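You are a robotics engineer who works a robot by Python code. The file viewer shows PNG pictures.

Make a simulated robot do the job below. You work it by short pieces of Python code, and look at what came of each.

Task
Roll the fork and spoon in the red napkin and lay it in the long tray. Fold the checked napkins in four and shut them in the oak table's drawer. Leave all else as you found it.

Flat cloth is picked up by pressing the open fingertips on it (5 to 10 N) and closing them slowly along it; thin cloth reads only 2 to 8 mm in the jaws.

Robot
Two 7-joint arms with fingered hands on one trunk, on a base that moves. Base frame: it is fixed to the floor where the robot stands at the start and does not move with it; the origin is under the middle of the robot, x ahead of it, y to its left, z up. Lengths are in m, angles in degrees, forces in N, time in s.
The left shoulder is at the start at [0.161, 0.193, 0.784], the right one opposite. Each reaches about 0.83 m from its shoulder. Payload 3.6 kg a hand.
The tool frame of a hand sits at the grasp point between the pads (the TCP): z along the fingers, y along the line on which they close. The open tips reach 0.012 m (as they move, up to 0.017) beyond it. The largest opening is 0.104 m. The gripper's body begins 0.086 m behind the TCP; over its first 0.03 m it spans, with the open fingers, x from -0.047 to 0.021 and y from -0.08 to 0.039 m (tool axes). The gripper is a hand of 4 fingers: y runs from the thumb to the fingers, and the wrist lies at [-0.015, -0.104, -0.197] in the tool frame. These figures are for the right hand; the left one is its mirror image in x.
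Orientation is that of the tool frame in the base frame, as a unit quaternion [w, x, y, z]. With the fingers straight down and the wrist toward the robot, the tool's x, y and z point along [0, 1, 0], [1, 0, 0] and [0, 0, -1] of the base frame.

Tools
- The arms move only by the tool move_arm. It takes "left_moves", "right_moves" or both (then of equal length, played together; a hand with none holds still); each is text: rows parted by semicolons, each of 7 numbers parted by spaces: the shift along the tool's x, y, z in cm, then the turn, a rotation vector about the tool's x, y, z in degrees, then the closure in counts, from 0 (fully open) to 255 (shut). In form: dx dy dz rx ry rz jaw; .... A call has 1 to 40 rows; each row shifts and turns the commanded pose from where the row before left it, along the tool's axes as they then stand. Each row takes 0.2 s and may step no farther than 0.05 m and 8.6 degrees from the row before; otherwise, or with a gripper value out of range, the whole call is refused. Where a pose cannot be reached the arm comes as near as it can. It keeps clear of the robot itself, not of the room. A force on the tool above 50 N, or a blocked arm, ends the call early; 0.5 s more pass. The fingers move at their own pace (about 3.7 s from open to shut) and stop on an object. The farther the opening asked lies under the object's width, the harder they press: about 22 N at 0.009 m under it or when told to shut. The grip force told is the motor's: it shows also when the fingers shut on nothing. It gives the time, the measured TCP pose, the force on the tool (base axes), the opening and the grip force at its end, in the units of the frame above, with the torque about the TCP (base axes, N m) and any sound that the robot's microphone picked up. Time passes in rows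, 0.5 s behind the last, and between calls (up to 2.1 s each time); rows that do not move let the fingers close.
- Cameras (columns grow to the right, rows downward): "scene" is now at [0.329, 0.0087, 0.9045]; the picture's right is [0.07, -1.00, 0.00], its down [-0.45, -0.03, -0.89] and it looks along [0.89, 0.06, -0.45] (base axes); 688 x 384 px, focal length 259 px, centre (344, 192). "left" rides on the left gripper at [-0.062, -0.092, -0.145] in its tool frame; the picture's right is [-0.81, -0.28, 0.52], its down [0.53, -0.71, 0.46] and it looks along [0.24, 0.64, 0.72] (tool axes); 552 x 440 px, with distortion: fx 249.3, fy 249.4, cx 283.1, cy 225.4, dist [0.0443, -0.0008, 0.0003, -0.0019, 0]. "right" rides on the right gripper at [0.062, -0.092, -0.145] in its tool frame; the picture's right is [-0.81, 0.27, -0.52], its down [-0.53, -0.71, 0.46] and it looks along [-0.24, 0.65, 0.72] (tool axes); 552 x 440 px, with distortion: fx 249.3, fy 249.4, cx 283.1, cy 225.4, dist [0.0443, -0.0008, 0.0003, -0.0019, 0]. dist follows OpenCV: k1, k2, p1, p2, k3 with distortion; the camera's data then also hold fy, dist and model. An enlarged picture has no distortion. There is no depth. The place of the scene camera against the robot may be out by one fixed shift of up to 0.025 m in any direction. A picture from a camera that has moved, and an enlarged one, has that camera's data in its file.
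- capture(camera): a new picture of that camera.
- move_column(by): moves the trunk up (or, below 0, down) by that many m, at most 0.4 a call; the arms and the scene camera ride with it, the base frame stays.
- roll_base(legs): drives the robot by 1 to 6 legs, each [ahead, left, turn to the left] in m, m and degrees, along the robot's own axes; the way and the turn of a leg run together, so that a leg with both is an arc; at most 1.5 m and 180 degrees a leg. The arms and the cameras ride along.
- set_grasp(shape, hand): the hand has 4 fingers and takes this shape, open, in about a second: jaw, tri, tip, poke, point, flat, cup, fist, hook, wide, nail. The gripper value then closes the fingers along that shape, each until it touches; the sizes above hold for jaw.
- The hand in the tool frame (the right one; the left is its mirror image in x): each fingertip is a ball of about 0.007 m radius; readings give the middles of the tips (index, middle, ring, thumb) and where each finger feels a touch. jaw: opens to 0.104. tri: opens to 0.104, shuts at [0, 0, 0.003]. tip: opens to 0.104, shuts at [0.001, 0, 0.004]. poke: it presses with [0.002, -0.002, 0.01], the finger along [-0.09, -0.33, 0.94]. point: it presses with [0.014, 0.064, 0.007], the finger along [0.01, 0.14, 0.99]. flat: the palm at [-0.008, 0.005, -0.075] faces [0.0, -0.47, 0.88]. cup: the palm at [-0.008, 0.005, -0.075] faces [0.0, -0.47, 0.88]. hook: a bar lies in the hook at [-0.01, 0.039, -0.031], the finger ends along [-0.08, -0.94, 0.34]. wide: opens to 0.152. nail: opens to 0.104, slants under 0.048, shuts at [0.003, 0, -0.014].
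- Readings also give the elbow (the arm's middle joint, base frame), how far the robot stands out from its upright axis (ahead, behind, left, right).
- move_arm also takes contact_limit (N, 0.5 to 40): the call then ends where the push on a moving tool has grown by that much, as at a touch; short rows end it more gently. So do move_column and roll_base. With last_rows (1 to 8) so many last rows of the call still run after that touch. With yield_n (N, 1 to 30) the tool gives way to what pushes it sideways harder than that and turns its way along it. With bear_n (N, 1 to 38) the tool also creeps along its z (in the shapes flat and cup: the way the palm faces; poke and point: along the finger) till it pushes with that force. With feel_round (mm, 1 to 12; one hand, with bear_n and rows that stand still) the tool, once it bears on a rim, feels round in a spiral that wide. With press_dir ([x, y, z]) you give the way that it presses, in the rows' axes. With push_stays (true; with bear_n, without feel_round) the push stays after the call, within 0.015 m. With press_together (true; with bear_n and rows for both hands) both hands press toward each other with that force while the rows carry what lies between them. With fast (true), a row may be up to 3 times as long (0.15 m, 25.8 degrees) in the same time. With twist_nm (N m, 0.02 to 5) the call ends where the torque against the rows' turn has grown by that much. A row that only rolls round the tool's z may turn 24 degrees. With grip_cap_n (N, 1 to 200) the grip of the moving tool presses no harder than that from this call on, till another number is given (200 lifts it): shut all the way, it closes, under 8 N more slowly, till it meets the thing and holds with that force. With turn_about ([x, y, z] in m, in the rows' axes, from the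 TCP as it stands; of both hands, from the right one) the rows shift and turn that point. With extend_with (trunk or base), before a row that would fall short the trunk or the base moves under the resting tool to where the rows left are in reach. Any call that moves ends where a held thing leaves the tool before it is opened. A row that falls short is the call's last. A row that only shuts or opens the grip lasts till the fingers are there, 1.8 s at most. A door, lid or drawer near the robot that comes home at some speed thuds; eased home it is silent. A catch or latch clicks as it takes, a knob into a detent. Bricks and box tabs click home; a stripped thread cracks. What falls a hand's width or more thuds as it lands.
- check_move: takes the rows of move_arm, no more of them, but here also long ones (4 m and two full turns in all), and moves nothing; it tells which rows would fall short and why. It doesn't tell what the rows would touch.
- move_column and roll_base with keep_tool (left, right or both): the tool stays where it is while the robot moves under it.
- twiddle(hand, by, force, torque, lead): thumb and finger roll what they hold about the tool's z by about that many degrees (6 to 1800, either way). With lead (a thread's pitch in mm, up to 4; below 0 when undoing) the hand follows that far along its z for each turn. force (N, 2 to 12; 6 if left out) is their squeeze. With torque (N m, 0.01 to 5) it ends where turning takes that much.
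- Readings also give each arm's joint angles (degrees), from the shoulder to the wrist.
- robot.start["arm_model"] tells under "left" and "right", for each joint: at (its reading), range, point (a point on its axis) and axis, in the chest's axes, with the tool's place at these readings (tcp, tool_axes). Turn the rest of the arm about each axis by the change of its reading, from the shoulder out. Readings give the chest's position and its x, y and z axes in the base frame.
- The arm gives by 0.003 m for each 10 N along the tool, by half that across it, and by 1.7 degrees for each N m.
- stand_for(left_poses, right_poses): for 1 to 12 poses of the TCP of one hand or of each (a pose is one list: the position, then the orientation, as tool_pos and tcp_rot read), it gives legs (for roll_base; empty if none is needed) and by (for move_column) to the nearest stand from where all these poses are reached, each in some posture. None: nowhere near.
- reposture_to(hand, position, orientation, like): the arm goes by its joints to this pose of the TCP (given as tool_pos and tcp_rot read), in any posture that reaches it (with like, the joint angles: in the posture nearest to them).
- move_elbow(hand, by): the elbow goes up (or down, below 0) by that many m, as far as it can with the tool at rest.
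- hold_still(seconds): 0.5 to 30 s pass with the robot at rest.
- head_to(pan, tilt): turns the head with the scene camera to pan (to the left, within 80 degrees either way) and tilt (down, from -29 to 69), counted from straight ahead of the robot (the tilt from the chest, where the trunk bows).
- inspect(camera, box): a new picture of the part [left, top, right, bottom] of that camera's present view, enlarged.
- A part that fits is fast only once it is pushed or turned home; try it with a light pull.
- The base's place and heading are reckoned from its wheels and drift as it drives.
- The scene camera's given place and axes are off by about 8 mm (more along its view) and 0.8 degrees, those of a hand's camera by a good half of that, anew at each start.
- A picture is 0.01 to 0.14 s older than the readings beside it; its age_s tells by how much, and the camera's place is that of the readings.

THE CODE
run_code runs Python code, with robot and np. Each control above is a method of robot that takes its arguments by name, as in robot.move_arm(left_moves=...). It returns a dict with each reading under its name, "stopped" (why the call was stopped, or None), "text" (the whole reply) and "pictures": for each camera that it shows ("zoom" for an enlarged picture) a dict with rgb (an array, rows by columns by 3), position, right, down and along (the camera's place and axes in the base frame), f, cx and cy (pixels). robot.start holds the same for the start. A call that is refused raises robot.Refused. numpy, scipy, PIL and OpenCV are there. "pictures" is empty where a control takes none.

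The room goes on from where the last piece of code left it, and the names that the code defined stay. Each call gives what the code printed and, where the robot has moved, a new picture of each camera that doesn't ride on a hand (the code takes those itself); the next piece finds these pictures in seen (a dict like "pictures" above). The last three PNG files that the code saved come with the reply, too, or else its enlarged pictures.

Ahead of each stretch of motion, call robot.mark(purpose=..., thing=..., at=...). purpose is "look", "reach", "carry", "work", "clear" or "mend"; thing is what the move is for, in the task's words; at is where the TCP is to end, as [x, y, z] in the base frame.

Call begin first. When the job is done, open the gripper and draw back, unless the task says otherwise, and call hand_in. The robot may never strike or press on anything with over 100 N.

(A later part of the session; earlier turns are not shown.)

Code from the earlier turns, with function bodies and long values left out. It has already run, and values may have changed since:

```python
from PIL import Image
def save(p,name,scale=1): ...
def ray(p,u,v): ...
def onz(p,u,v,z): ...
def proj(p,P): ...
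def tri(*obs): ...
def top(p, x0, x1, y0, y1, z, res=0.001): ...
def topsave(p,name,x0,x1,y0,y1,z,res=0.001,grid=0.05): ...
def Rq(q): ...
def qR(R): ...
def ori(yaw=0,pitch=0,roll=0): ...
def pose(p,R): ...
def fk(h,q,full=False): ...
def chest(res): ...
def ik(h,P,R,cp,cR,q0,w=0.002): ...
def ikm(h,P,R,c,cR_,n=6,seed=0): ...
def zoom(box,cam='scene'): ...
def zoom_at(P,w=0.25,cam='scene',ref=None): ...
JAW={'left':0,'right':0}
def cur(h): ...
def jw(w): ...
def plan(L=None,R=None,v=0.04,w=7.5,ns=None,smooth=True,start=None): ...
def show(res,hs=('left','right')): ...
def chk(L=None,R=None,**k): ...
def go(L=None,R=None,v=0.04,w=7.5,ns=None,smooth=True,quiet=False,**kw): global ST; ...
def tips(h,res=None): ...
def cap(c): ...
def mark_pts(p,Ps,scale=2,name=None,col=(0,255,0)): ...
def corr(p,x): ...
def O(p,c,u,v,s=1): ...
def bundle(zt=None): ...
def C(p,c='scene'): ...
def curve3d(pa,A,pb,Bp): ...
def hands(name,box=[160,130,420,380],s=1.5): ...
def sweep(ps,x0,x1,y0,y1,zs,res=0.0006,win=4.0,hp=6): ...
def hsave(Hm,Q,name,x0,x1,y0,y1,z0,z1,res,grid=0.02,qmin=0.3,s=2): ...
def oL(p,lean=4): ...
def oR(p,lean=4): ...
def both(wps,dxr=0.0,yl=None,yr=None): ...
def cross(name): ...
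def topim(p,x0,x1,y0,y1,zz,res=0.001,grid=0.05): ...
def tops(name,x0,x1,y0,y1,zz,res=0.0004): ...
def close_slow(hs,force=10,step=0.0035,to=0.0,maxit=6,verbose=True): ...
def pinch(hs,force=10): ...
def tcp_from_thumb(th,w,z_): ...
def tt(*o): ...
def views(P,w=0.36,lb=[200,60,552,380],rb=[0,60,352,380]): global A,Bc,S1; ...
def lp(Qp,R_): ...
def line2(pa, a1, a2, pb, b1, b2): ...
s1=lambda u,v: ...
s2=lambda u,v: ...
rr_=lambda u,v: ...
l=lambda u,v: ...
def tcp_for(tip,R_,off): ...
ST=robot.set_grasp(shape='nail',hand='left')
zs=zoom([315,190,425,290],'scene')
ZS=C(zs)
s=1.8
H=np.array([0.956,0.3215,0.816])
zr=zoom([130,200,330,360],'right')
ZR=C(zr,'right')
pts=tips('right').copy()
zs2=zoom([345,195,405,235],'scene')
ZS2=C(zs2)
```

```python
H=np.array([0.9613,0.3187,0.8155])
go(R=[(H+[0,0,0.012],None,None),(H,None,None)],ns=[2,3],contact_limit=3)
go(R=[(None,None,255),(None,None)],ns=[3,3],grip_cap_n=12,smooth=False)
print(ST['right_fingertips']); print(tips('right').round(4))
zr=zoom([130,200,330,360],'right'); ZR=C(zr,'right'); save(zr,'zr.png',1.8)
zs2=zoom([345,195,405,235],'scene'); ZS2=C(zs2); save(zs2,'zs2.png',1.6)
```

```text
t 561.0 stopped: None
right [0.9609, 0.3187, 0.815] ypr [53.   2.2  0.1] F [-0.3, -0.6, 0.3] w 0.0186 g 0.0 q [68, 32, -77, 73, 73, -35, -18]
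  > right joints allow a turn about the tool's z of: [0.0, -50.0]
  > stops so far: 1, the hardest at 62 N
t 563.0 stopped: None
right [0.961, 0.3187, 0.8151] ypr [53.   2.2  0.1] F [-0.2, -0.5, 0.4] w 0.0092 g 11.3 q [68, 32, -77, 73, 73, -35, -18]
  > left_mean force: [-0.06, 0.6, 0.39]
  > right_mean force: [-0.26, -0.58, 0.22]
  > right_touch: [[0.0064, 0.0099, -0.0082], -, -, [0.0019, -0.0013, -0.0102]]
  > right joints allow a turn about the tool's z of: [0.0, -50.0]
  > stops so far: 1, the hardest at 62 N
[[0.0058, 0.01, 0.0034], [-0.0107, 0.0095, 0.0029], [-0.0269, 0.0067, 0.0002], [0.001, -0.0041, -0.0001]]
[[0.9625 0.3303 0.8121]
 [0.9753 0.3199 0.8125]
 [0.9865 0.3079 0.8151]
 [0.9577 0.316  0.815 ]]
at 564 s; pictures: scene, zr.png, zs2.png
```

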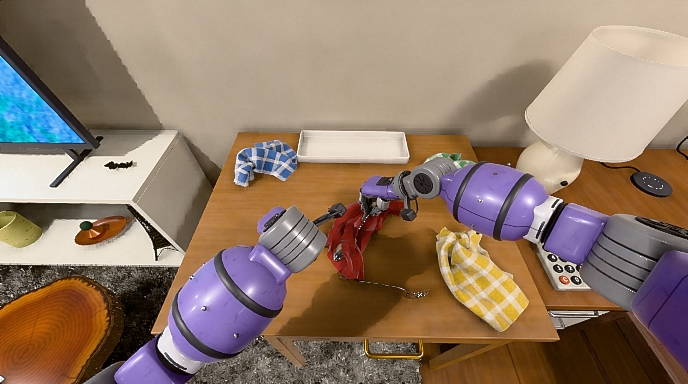

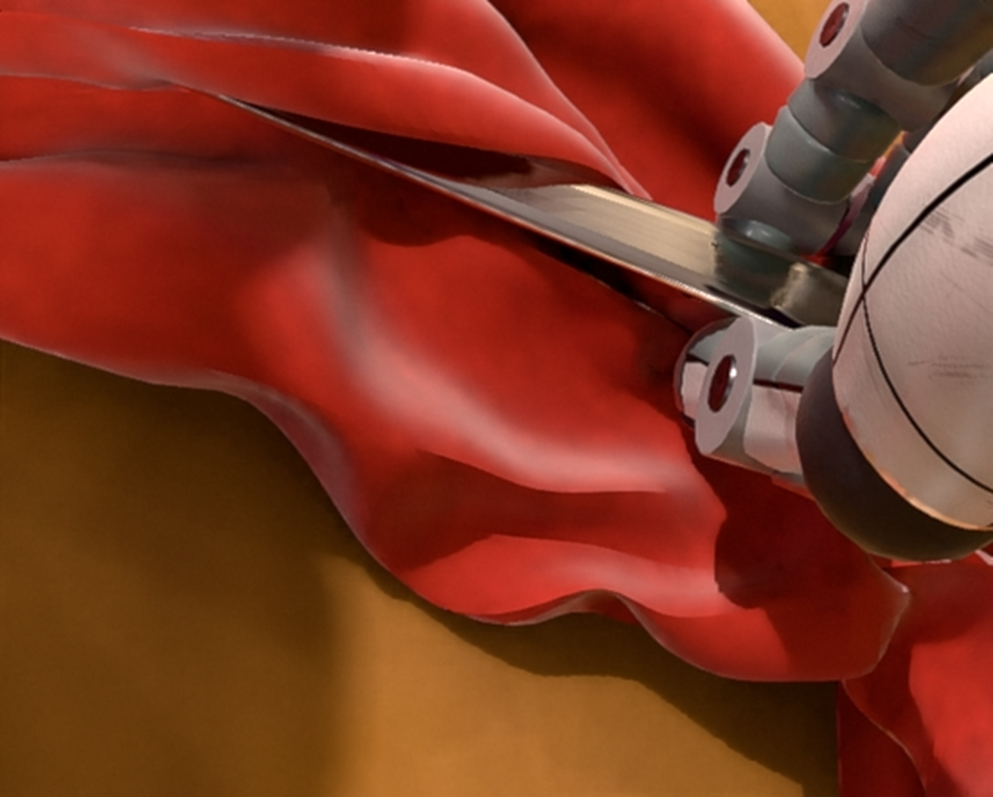

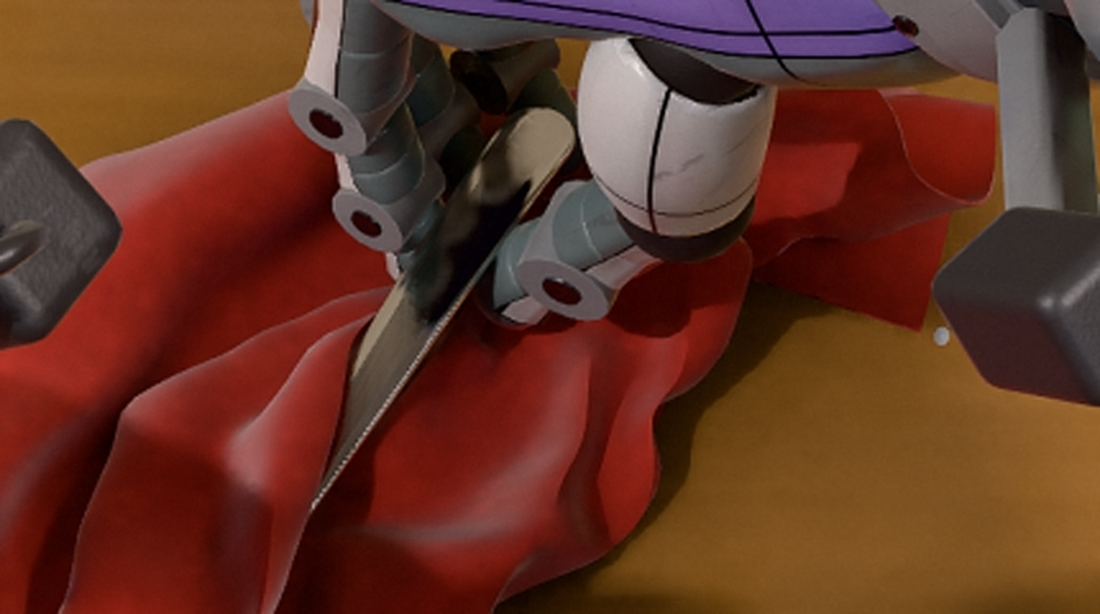

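```python
p=cur('right')[0]
robot.mark(purpose='mend',thing='spoon',at=list(p+[0,0,0.03]))
go(R=[(p+[0,0,0.03],None,None)],ns=[5],grip_cap_n=16)
print(ST['right_fingertips'])
zs=zoom([315,190,425,290],'scene'); ZS=C(zs); save(zs,'zs.png',1.9)
Bc=cap('right'); save(Bc,'r.png',1.6); A=cap('left'); save(A,'l.png',1.6)
```

```text
t 565.1 stopped: None
right [0.9611, 0.3182, 0.846] ypr [53.   2.2  0.1] F [-0.4, -0.8, -0.5] w 0.0056 g 7.2 q [70, 34, -76, 78, 71, -39, -14]
  > right joints allow a turn about the tool's z of: [120.0, -60.0]
  > stops so far: 1, the hardest at 62 N
[[0.0055, 0.0092, 0.0044], [-0.0105, 0.0082, 0.0028], [-0.0273, 0.0049, 0.0005], [0.0011, -0.0036, 0.0016]]
at 566 s; pictures: scene, zs.png, r.png, l.png
```

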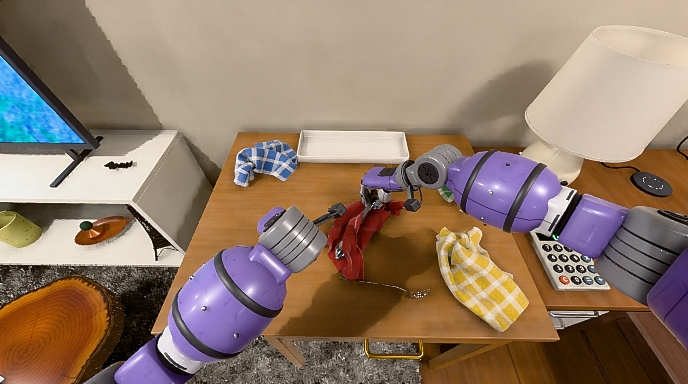

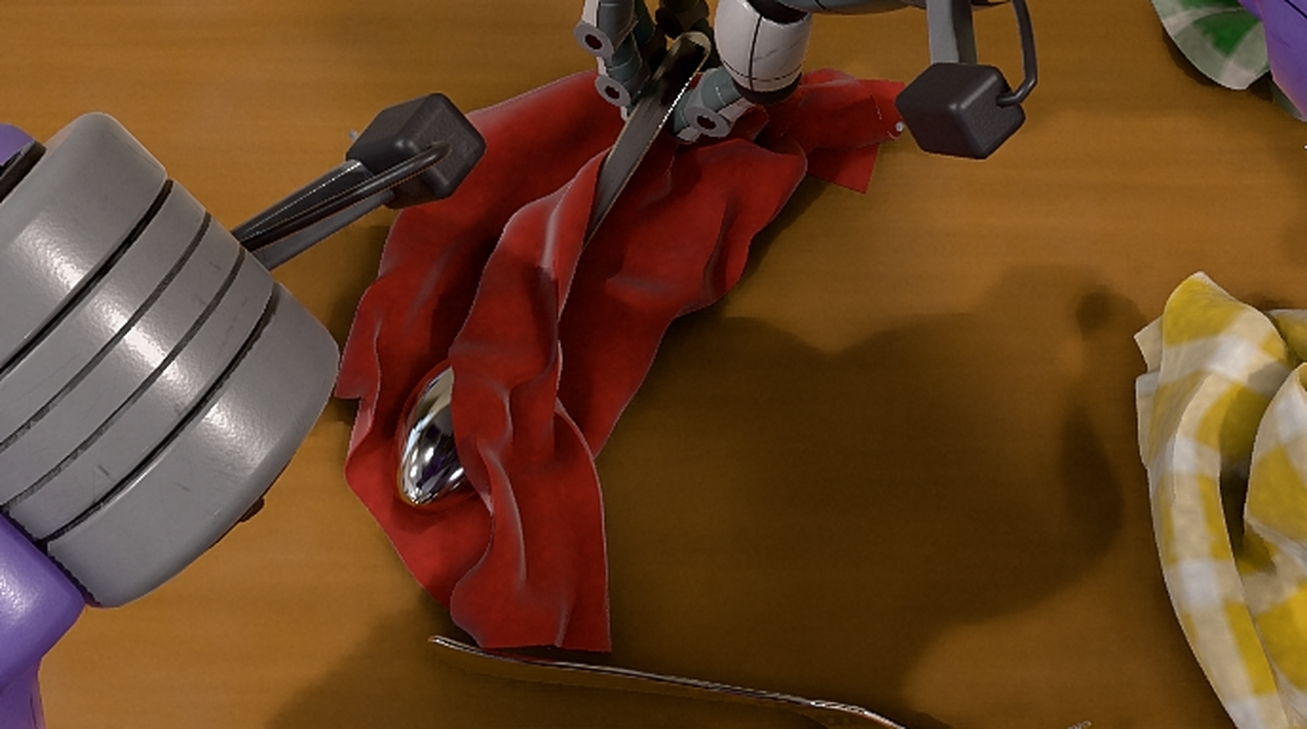

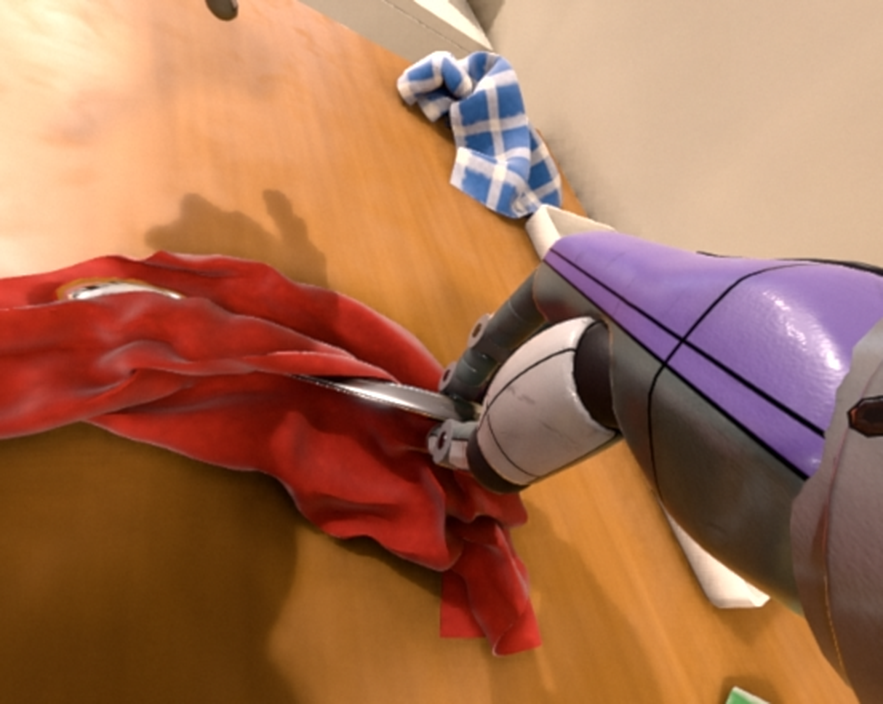

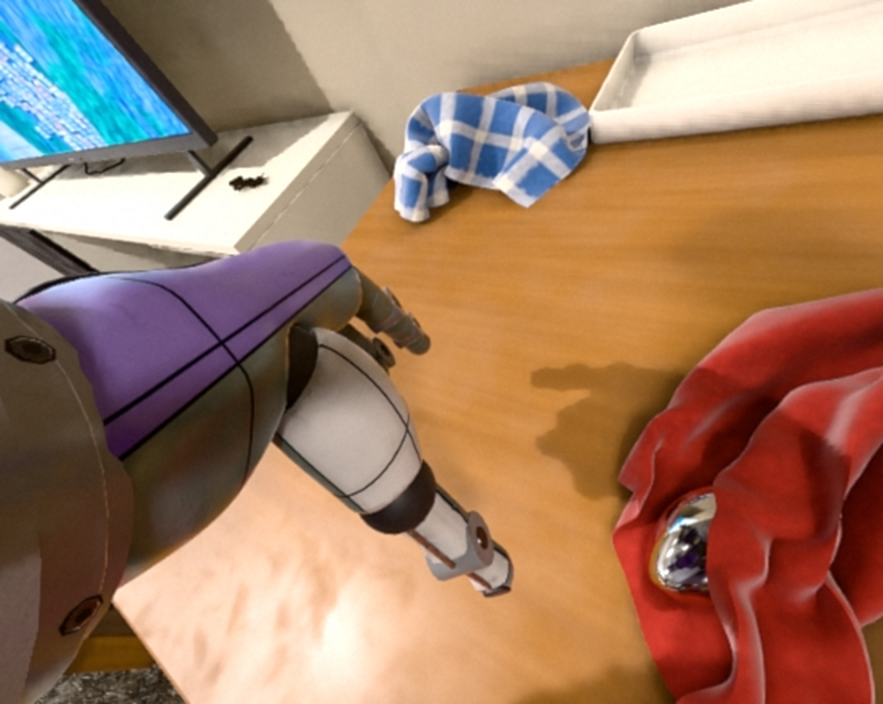

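```python
zl=zoom([380,280,490,390],'left'); ZL=C(zl,'left'); save(zl,'zl.png',1.6)
zs=zoom([318,235,372,285],'scene'); ZS=C(zs); save(zs,'zs.png',1.8)
zr=zoom([10,140,170,270],'right'); ZR=C(zr,'right'); save(zr,'zr.png',1.6)
print(ZL['position'],ZR['position'])
```

```text
[0.8087 0.4058 1.0215] [0.8589 0.2773 0.9824]
at 569 s; pictures: zl.png, zs.png, zr.png
```

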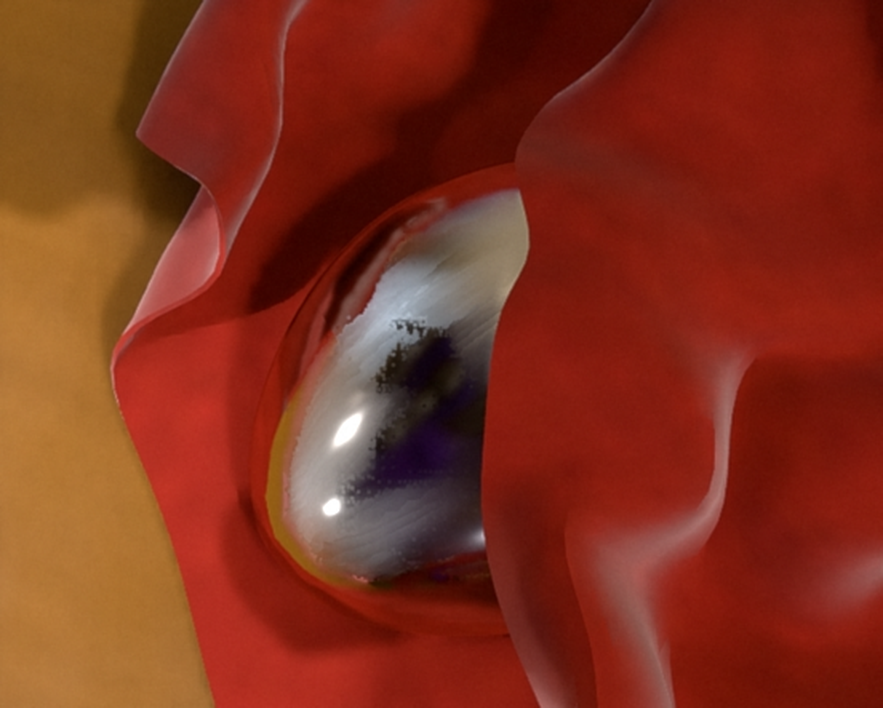

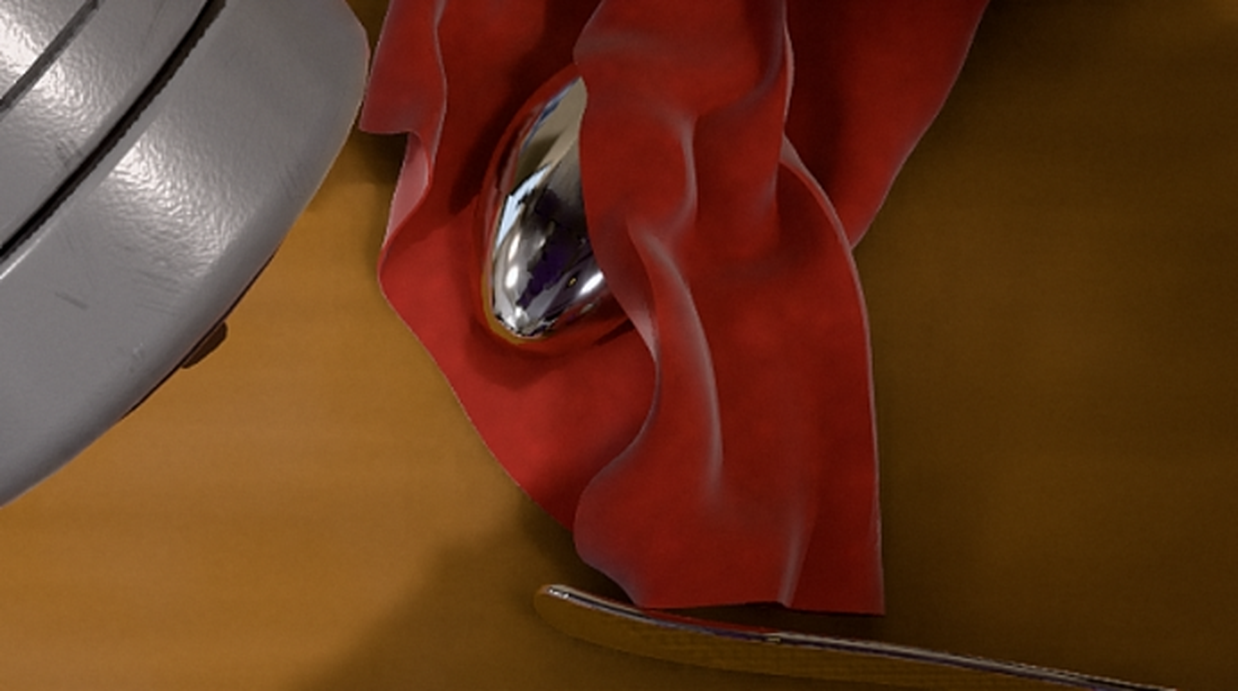

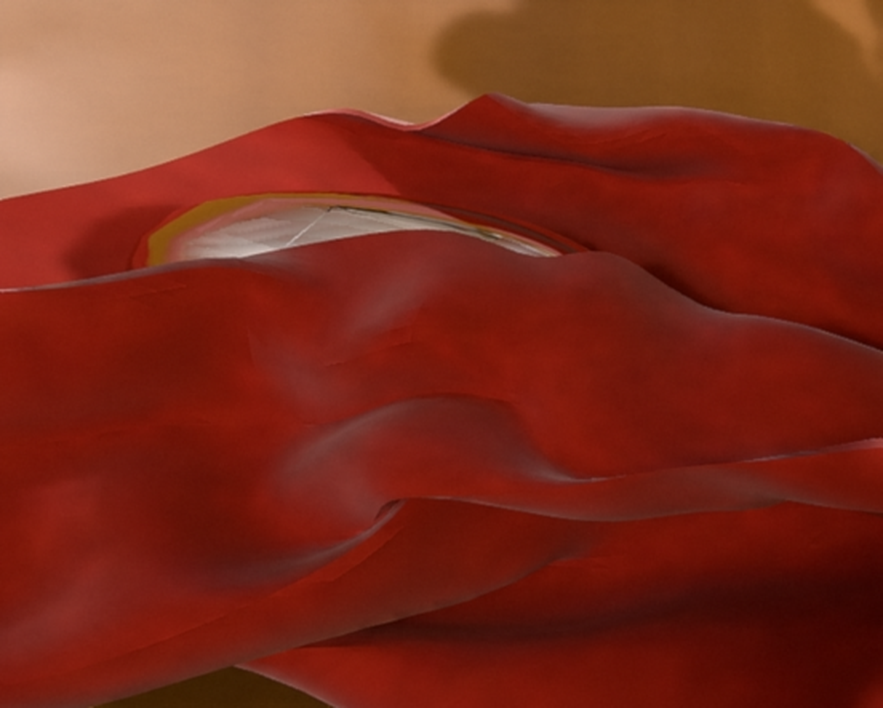

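```python
print('tip',tt((ZL,290/1.6,570/1.6),(ZS,505/1.8,345/1.8),(ZR,135/1.6,258/1.6)))
print('far rim',tt((ZL,515/1.6,163/1.6),(ZS,576/1.8,65/1.8),(ZR,592/1.6,250/1.6)))
print('corner',tt((ZL,137/1.6,133/1.6),(ZS,362/1.8,128/1.8),(ZR,488/1.6,95/1.6)))
print('flap edge',curve3d(ZL,[(527/1.6,250/1.6),(495/1.6,340/1.6),(483/1.6,480/1.6),(497/1.6,590/1.6),(535/1.6,700/1.6)],ZS,np.array([(576,65),(588,100),(581,170),(590,240),(615,295),(650,350),(660,400),(640,440),(590,480)])/1.8))
a=topim(ZL,0.80,0.89,0.36,0.45,0.812,0.00015,0.01); b=topim(ZS,0.80,0.89,0.36,0.45,0.812,0.00015,0.01)
Image.fromarray(np.hstack([a,b])).save('t.png')
```

```text
tip ([0.8317, 0.4082, 0.8023], [0.0001, 0.0013, 0.0012])
far rim ([0.8746, 0.397, 0.8239], [0.0009, 0.0003, 0.0006])
corner ([0.8676, 0.4334, 0.8108], [0.0019, 0.0017, 0.0034])
flap edge [(array([0.8658, 0.395 , 0.8281]), [0.0002, 0.0002]), (array([0.8565, 0.3958, 0.8276]), [0.0, 0.0]), (array([0.839, 0.396, 0.853]), [0.0, 0.0]), (array([0.8278, 0.3957, 0.8799]), [0.0, 0.0]), (array([0.82  , 0.395 , 0.9051]), [0.0, 0.0])]
at 569 s; pictures: t.png
```

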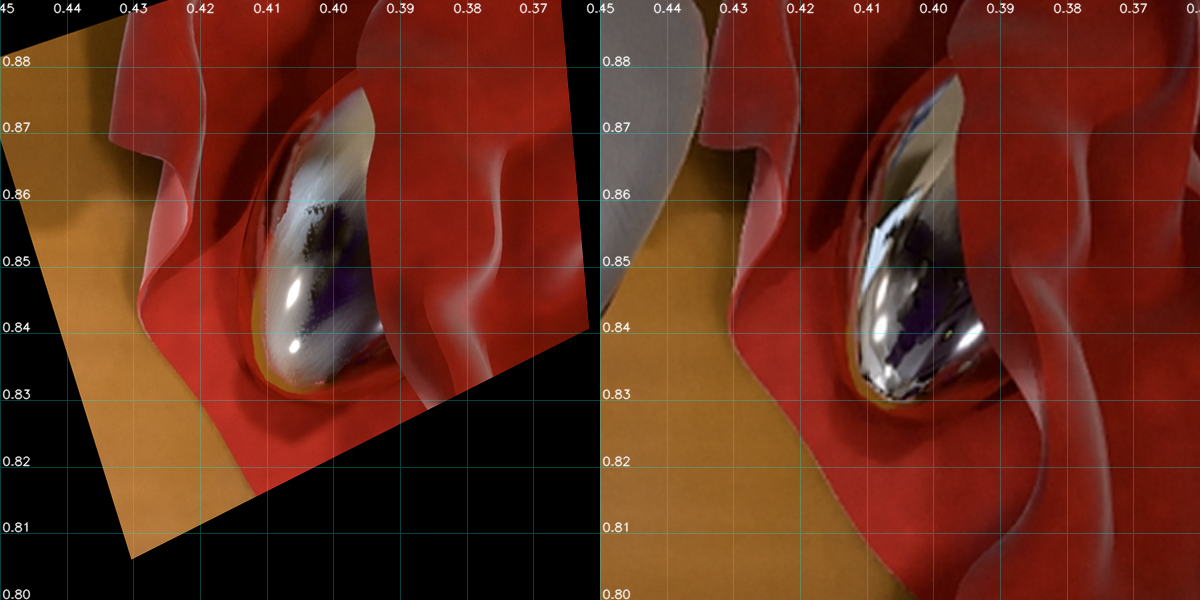

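```python
ST=robot.set_grasp(shape='tip',hand='left'); JAW['left']=0
th=np.array([0,-0.0312,0.0027])
Ra=ori(56,8,-30)
pts=[([0.806,0.425,0.835],Ra,jw(0.05)),([0.817,0.412,0.818],Ra,None),([0.819,0.392,0.816],Ra,None),([0.828,0.376,0.816],Ra,None),([0.838,0.366,0.816],Ra,None),([0.843,0.362,0.816],Ra,None)]
W=[(tcp_for(p,r,th),r,j) for p,r,j in pts]
r=chk(L=W,ns=[8,3,3,3,2,1])
```

```text
20 rows; every row is in reach
left fingertips at the last pose, as now bent (base frame): [[0.892, 0.435, 0.829], [0.828, 0.398, 0.858], [0.812, 0.406, 0.857], [0.826, 0.339, 0.814]]
at 572 s; pictures: scene
```

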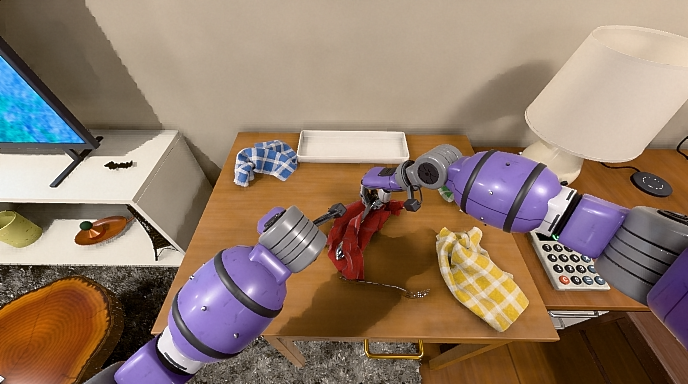

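```python
robot.mark(purpose='mend',thing='spoon',at=list(W[-1][0]))
go(L=W[:1],ns=[8],quiet=True)
go(L=W[1:],ns=[3,3,3,2,1],contact_limit=5)
print(ST['left_fingertips']); print(tips('left').round(4)); print(ST['right_fingertips'],ST['right_gripper_width'],ST['right_finger_force'])
zl=zoom([220,200,420,360],'left'); ZL=C(zl,'left'); save(zl,'zl.png',1.8)
zr=zoom([10,140,170,270],'right'); ZR=C(zr,'right'); save(zr,'zr.png',1.6)
zs=zoom([318,225,392,285],'scene'); ZS=C(zs); save(zs,'zs.png',1.6)
```

```text
t 578.4 stopped: None
left [0.8591, 0.3886, 0.8218] ypr [ 56.1   7.8 -30.1] F [0.1, 0.7, 0.7] w 0.0496 g 0.0 q [24, 4, -53, 95, -43, -86, 117]
  > left joints allow a turn about the tool's z of: [360.0, -40.0]
  > stops so far: 1, the hardest at 62 N
[[-0.0002, 0.032, 0.0035], [0.0093, -0.004, -0.0468], [0.0241, -0.0071, -0.0546], [-0.0002, -0.0332, 0.0039]]
[[0.8786 0.4142 0.8232]
 [0.828  0.3989 0.8567]
 [0.8125 0.4058 0.8556]
 [0.8427 0.3605 0.8141]]
[[0.006, 0.0096, 0.0028], [-0.0105, 0.0082, 0.0028], [-0.0273, 0.0049, 0.0005], [0.0011, -0.0036, 0.0016]] 0.0049 6.9
at 579 s; pictures: scene, zl.png, zr.png, zs.png
```

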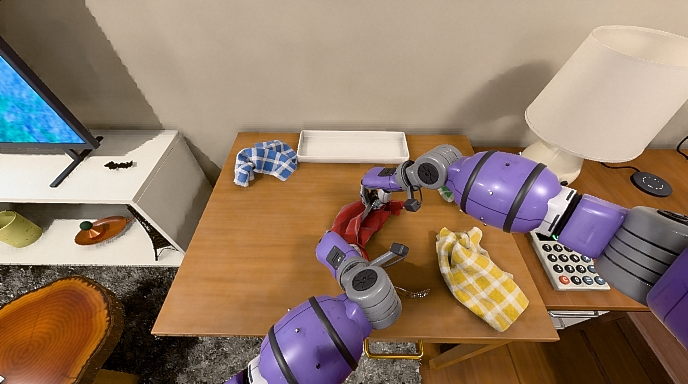

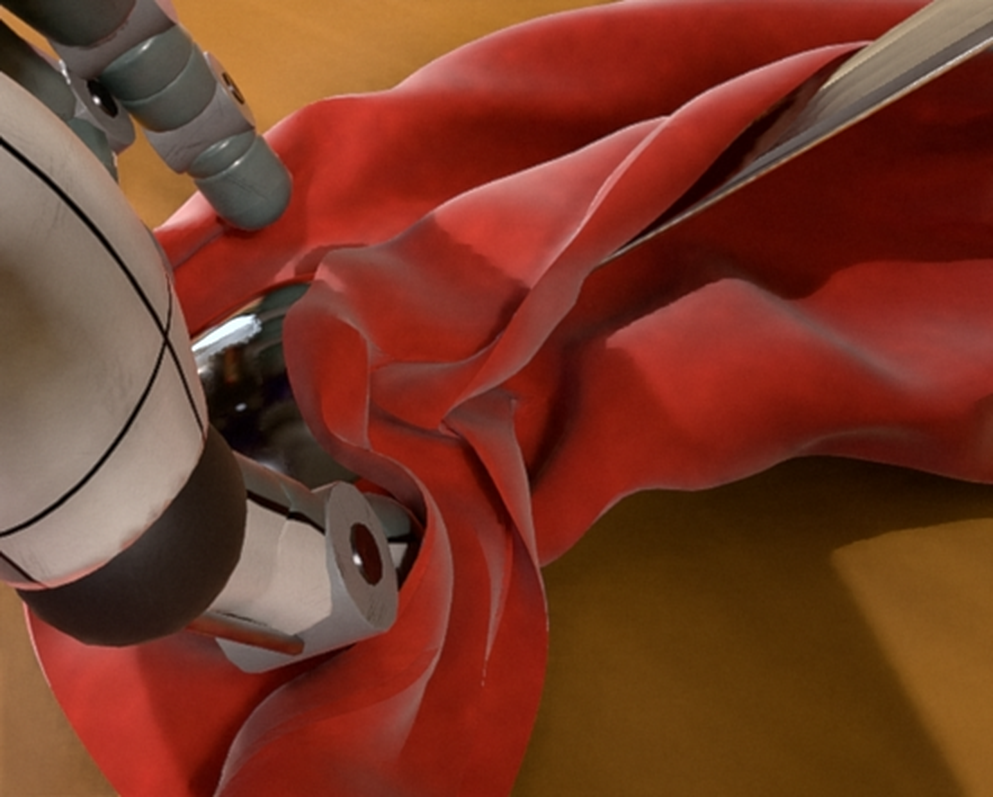

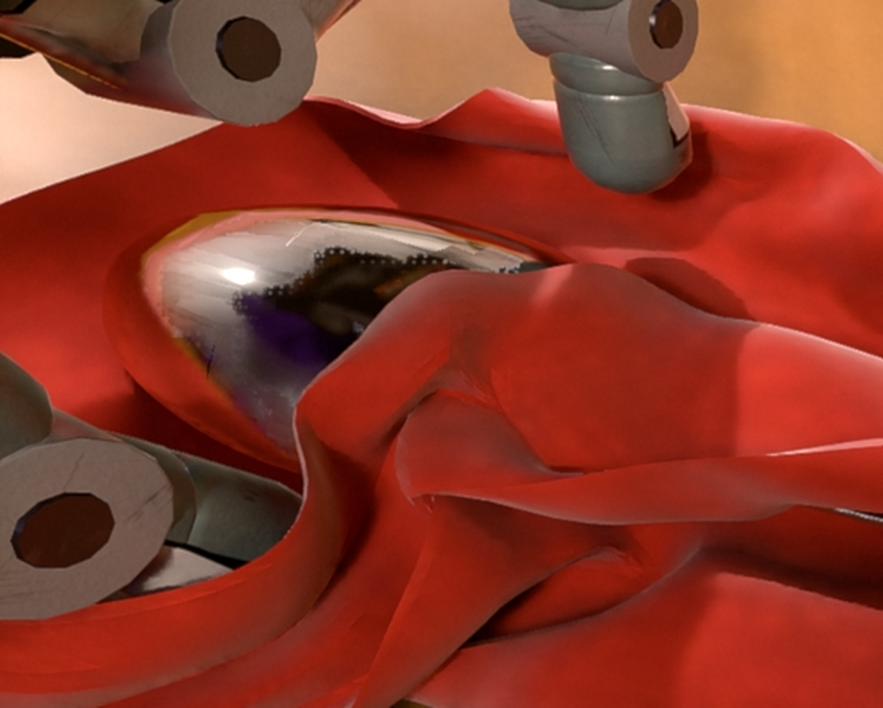

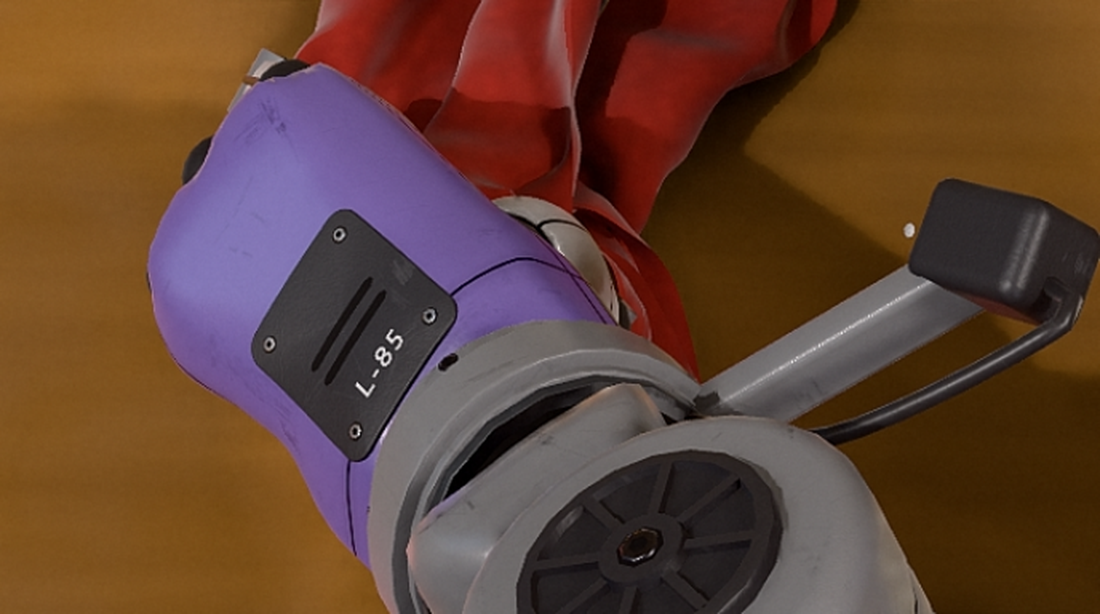

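```python
print('far rim',tt((ZL,312/1.8,270/1.8),(ZR,575/1.6,262/1.6)))
for z in (0.804,):
    print('tip',onz(ZR,108/1.6,275/1.6,z))
for z in (0.810,0.814,0.818):
    print(z,'near',onz(ZR,298/1.6,472/1.6,z).round(4),onz(ZR,220/1.6,440/1.6,z).round(4),'far',onz(ZR,400/1.6,210/1.6,z).round(4),onz(ZR,480/1.6,226/1.6,z).round(4))
a=topim(ZL,0.81,0.90,0.34,0.43,0.816,0.00015,0.01); b=topim(ZR,0.81,0.90,0.34,0.43,0.816,0.00015,0.01)
Image.fromarray(np.hstack([a,b])).save('t.png'); print(ZL['position'],ZR['position'])
```

```text
far rim ([0.8724, 0.3963, 0.82], [0.0009, 0.0009])
tip [0.8292 0.4031 0.804 ]
0.81 near [0.8466 0.3739 0.81  ] [0.8401 0.378  0.81  ] far [0.8554 0.411  0.81  ] [0.8634 0.4095 0.81  ]
0.814 near [0.8469 0.3717 0.814 ] [0.8406 0.3756 0.814 ] far [0.8555 0.4079 0.814 ] [0.8633 0.4064 0.814 ]
0.818 near [0.8472 0.3694 0.818 ] [0.841  0.3733 0.818 ] far [0.8556 0.4048 0.818 ] [0.8632 0.4033 0.818 ]
[0.7797 0.301  0.9619] [0.8589 0.2773 0.982 ]
at 579 s; pictures: t.png
```

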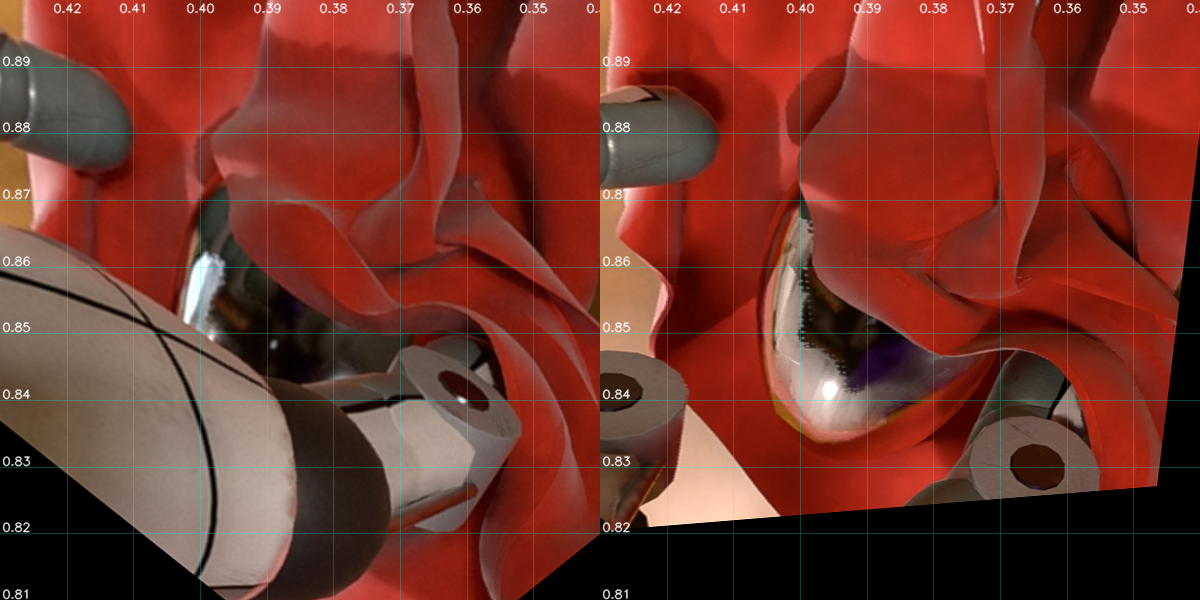

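```python
Rg=ori(58.5,0,-30)
P=tcp_for([0.8552,0.3872,0.8148],Rg,[0,0,0.0035]); print(P)
go(L=[(P,Rg,jw(0.048))],ns=[3],quiet=True)
go(L=[(None,None,jw(0.022)),(None,None)],ns=[5,3],grip_cap_n=16,smooth=False)
print(ST['left_fingertips']); print(tips('left').round(4))
zl=zoom([220,200,420,360],'left'); ZL=C(zl,'left'); save(zl,'zl.png',1.8)
zr=zoom([10,140,170,270],'right'); ZR=C(zr,'right'); save(zr,'zr.png',1.6)
```

```text
[0.8537 0.3881 0.8178]
t 584.7 stopped: None
left [0.8542, 0.3883, 0.8212] ypr [ 58.6   0.3 -30. ] F [-0.3, 1.4, 4.8] w 0.0307 g 4.6 q [23, 3, -49, 98, -37, -86, 116]
  > left_mean force: [-0.18, 1.21, 3.68]
  > left_touch: [[-0.0004, 0.017, 0.007], -, -, [0.0, -0.0157, 0.0059]]
  > right_mean force: [0.23, -1.15, -0.74]
  > right_touch: [[0.0072, 0.0087, -0.0073], -, -, [0.0025, -0.0022, -0.0093]]
  > left joints allow a turn about the tool's z of: [360.0, -40.0]
  > stops so far: 1, the hardest at 62 N
[[-0.0003, 0.0199, 0.0046], [0.0093, -0.0032, -0.0526], [0.0251, -0.0058, -0.0599], [-0.0006, -0.0212, 0.0028]]
[[0.8668 0.404  0.8175]
 [0.8231 0.4033 0.8621]
 [0.807  0.4101 0.8605]
 [0.8448 0.3692 0.819 ]]
at 585 s; pictures: scene, zl.png, zr.png
```

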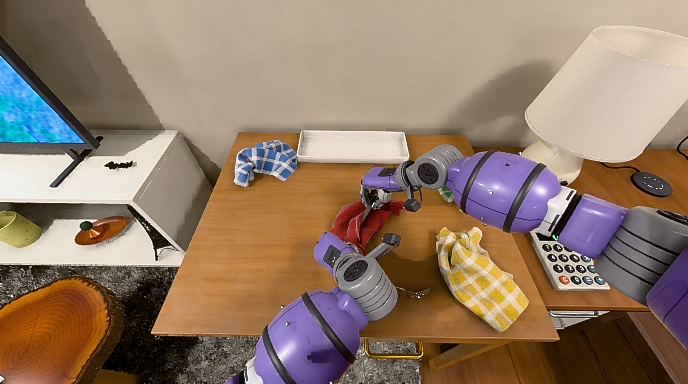

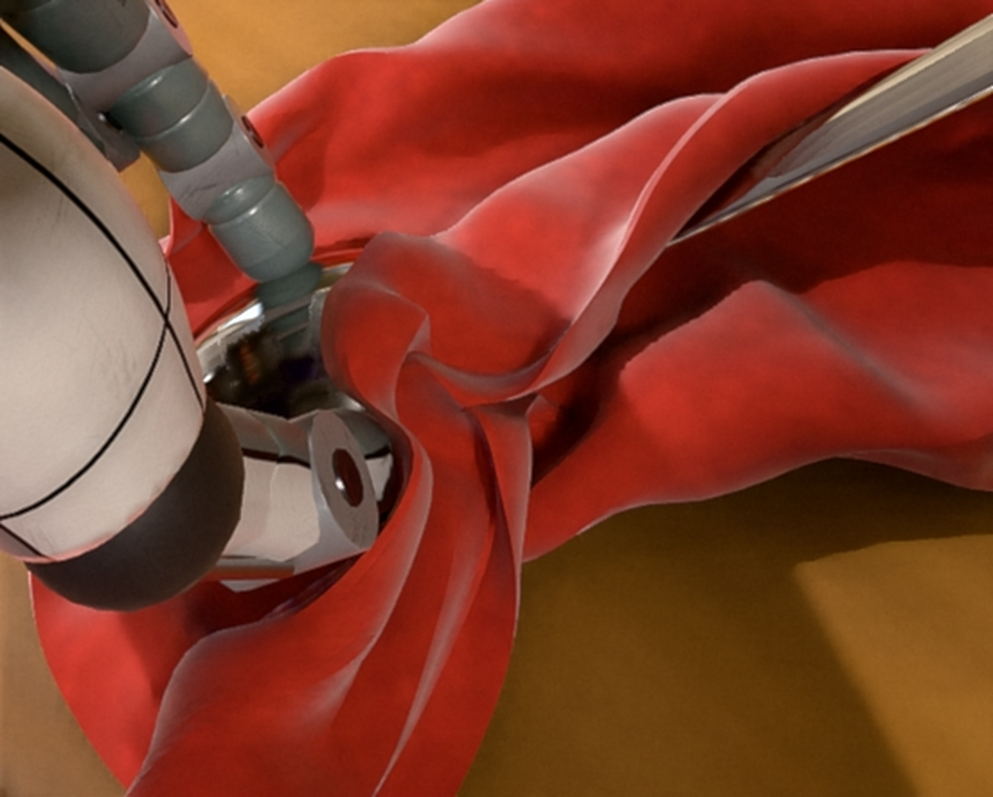

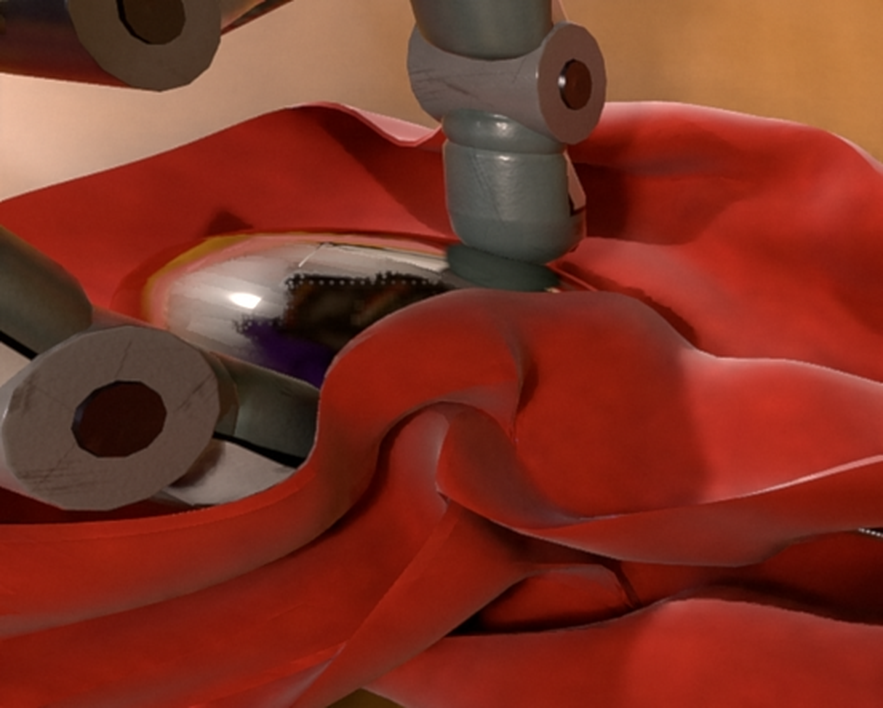

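```python
go(L=[(None,None,jw(0.050)),(None,None)],R=[(cur('right')[0]+[0,0,0.008],None,None),(None,None)],ns=[3,1],smooth=False)
P=tcp_for([0.8556,0.3868,0.8105],Rg,[0,0,0.0035])
go(L=[(P,Rg,None)],ns=[3],contact_limit=3)
print(tips('left').round(4))
zl=zoom([220,200,420,360],'left'); ZL=C(zl,'left'); save(zl,'zl.png',1.8)
zr=zoom([10,140,170,270],'right'); ZR=C(zr,'right'); save(zr,'zr.png',1.6)
```

```text
t 589.6 stopped: None
left [0.8544, 0.3883, 0.8225] ypr [ 58.6   0.3 -30. ] F [-0.1, 0.5, 0.4] w 0.0493 g 0.1 q [23, 3, -49, 98, -37, -87, 116]
right [0.9609, 0.318, 0.8533] ypr [53.   2.1  0.1] F [-0.3, -0.7, -0.5] w 0.0048 g 7.2 q [71, 34, -76, 80, 71, -40, -13]
  > left joints allow a turn about the tool's z of: [360.0, -40.0]
  > right joints allow a turn about the tool's z of: [70.0, -60.0]
  > stops so far: 1, the hardest at 62 N
t 591.0 stopped: stopped in row 3 (left hand): the force on the tool changed by as much as was asked; the commanded pose now lies on the row's line, as far along as the tool got
left [0.8532, 0.3881, 0.8124] ypr [ 58.6   0.1 -29.9] F [0.1, 0.6, 0.9] w 0.0498 g 0.0 q [23, 3, -49, 97, -38, -85, 117]
  > left joints allow a turn about the tool's z of: [360.0, -40.0]
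  > stops so far: 1, the hardest at 62 N
  > stopped in row 3 (left hand): the force on the tool changed by as much as was asked; the commanded pose now lies on the row's line, as far along as the tool got
[[0.8717 0.414  0.8095]
 [0.8244 0.4017 0.8492]
 [0.8071 0.408  0.8475]
 [0.8368 0.359  0.8104]]
at 591 s; pictures: scene, zl.png, zr.png
```

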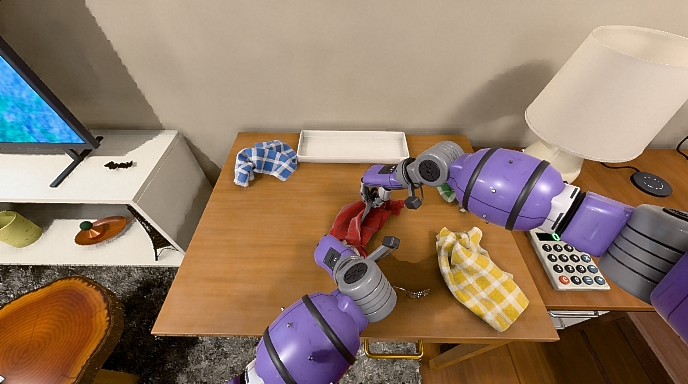

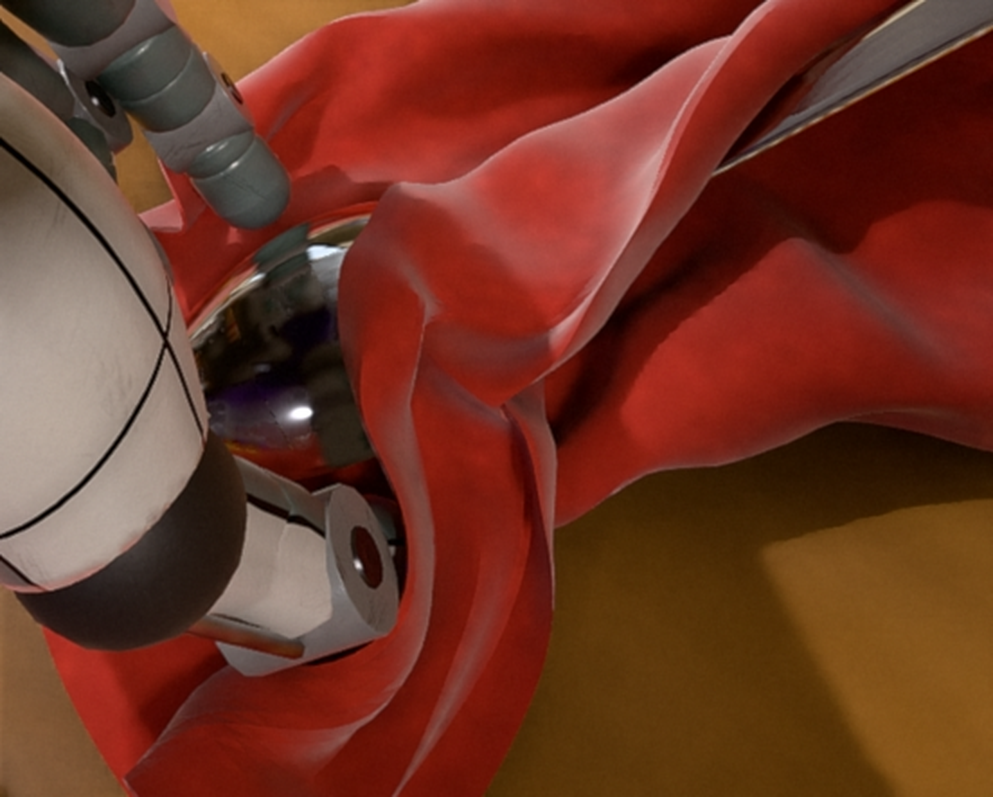

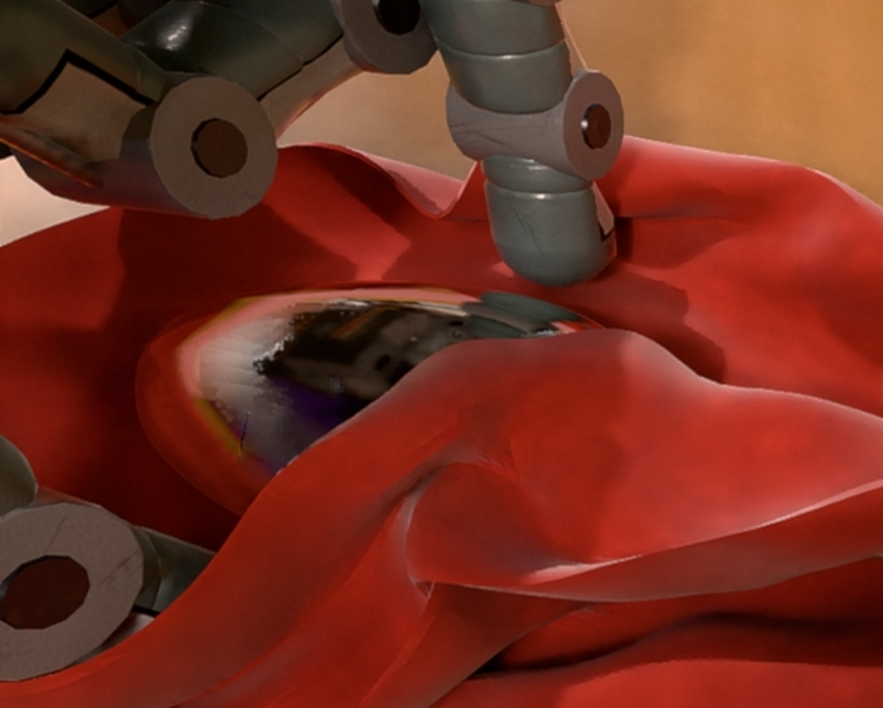

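```python
p=cur('left')[0]
go(L=[(p+[0.0005,-0.0003,0.0008],None,jw(0.040)),(None,None,jw(0.022)),(None,None)],ns=[2,4,3],grip_cap_n=16,smooth=False)
print(ST['left_fingertips']); print(tips('left').round(4))
zl=zoom([220,200,420,360],'left'); ZL=C(zl,'left'); save(zl,'zl.png',1.8)
zr=zoom([10,140,170,270],'right'); ZR=C(zr,'right'); save(zr,'zr.png',1.6)
```

```text
t 593.5 stopped: None
left [0.8534, 0.3881, 0.8133] ypr [ 58.6   0.1 -29.9] F [0.1, 0.4, 0.3] w 0.0176 g 0.0 q [23, 3, -49, 97, -38, -85, 117]
  > left_mean force: [0.05, 0.52, 0.19]
  > right_mean force: [-0.25, -0.54, -0.42]
  > left joints allow a turn about the tool's z of: [360.0, -40.0]
  > stops so far: 1, the hardest at 62 N
[[0.0, 0.0166, 0.0037], [0.0076, -0.0037, -0.0508], [0.0249, -0.0074, -0.0588], [0.0002, -0.0167, 0.0034]]
[[0.8636 0.4013 0.8101]
 [0.8242 0.4015 0.8535]
 [0.806  0.4083 0.8518]
 [0.846  0.3731 0.8102]]
at 594 s; pictures: scene, zl.png, zr.png
```

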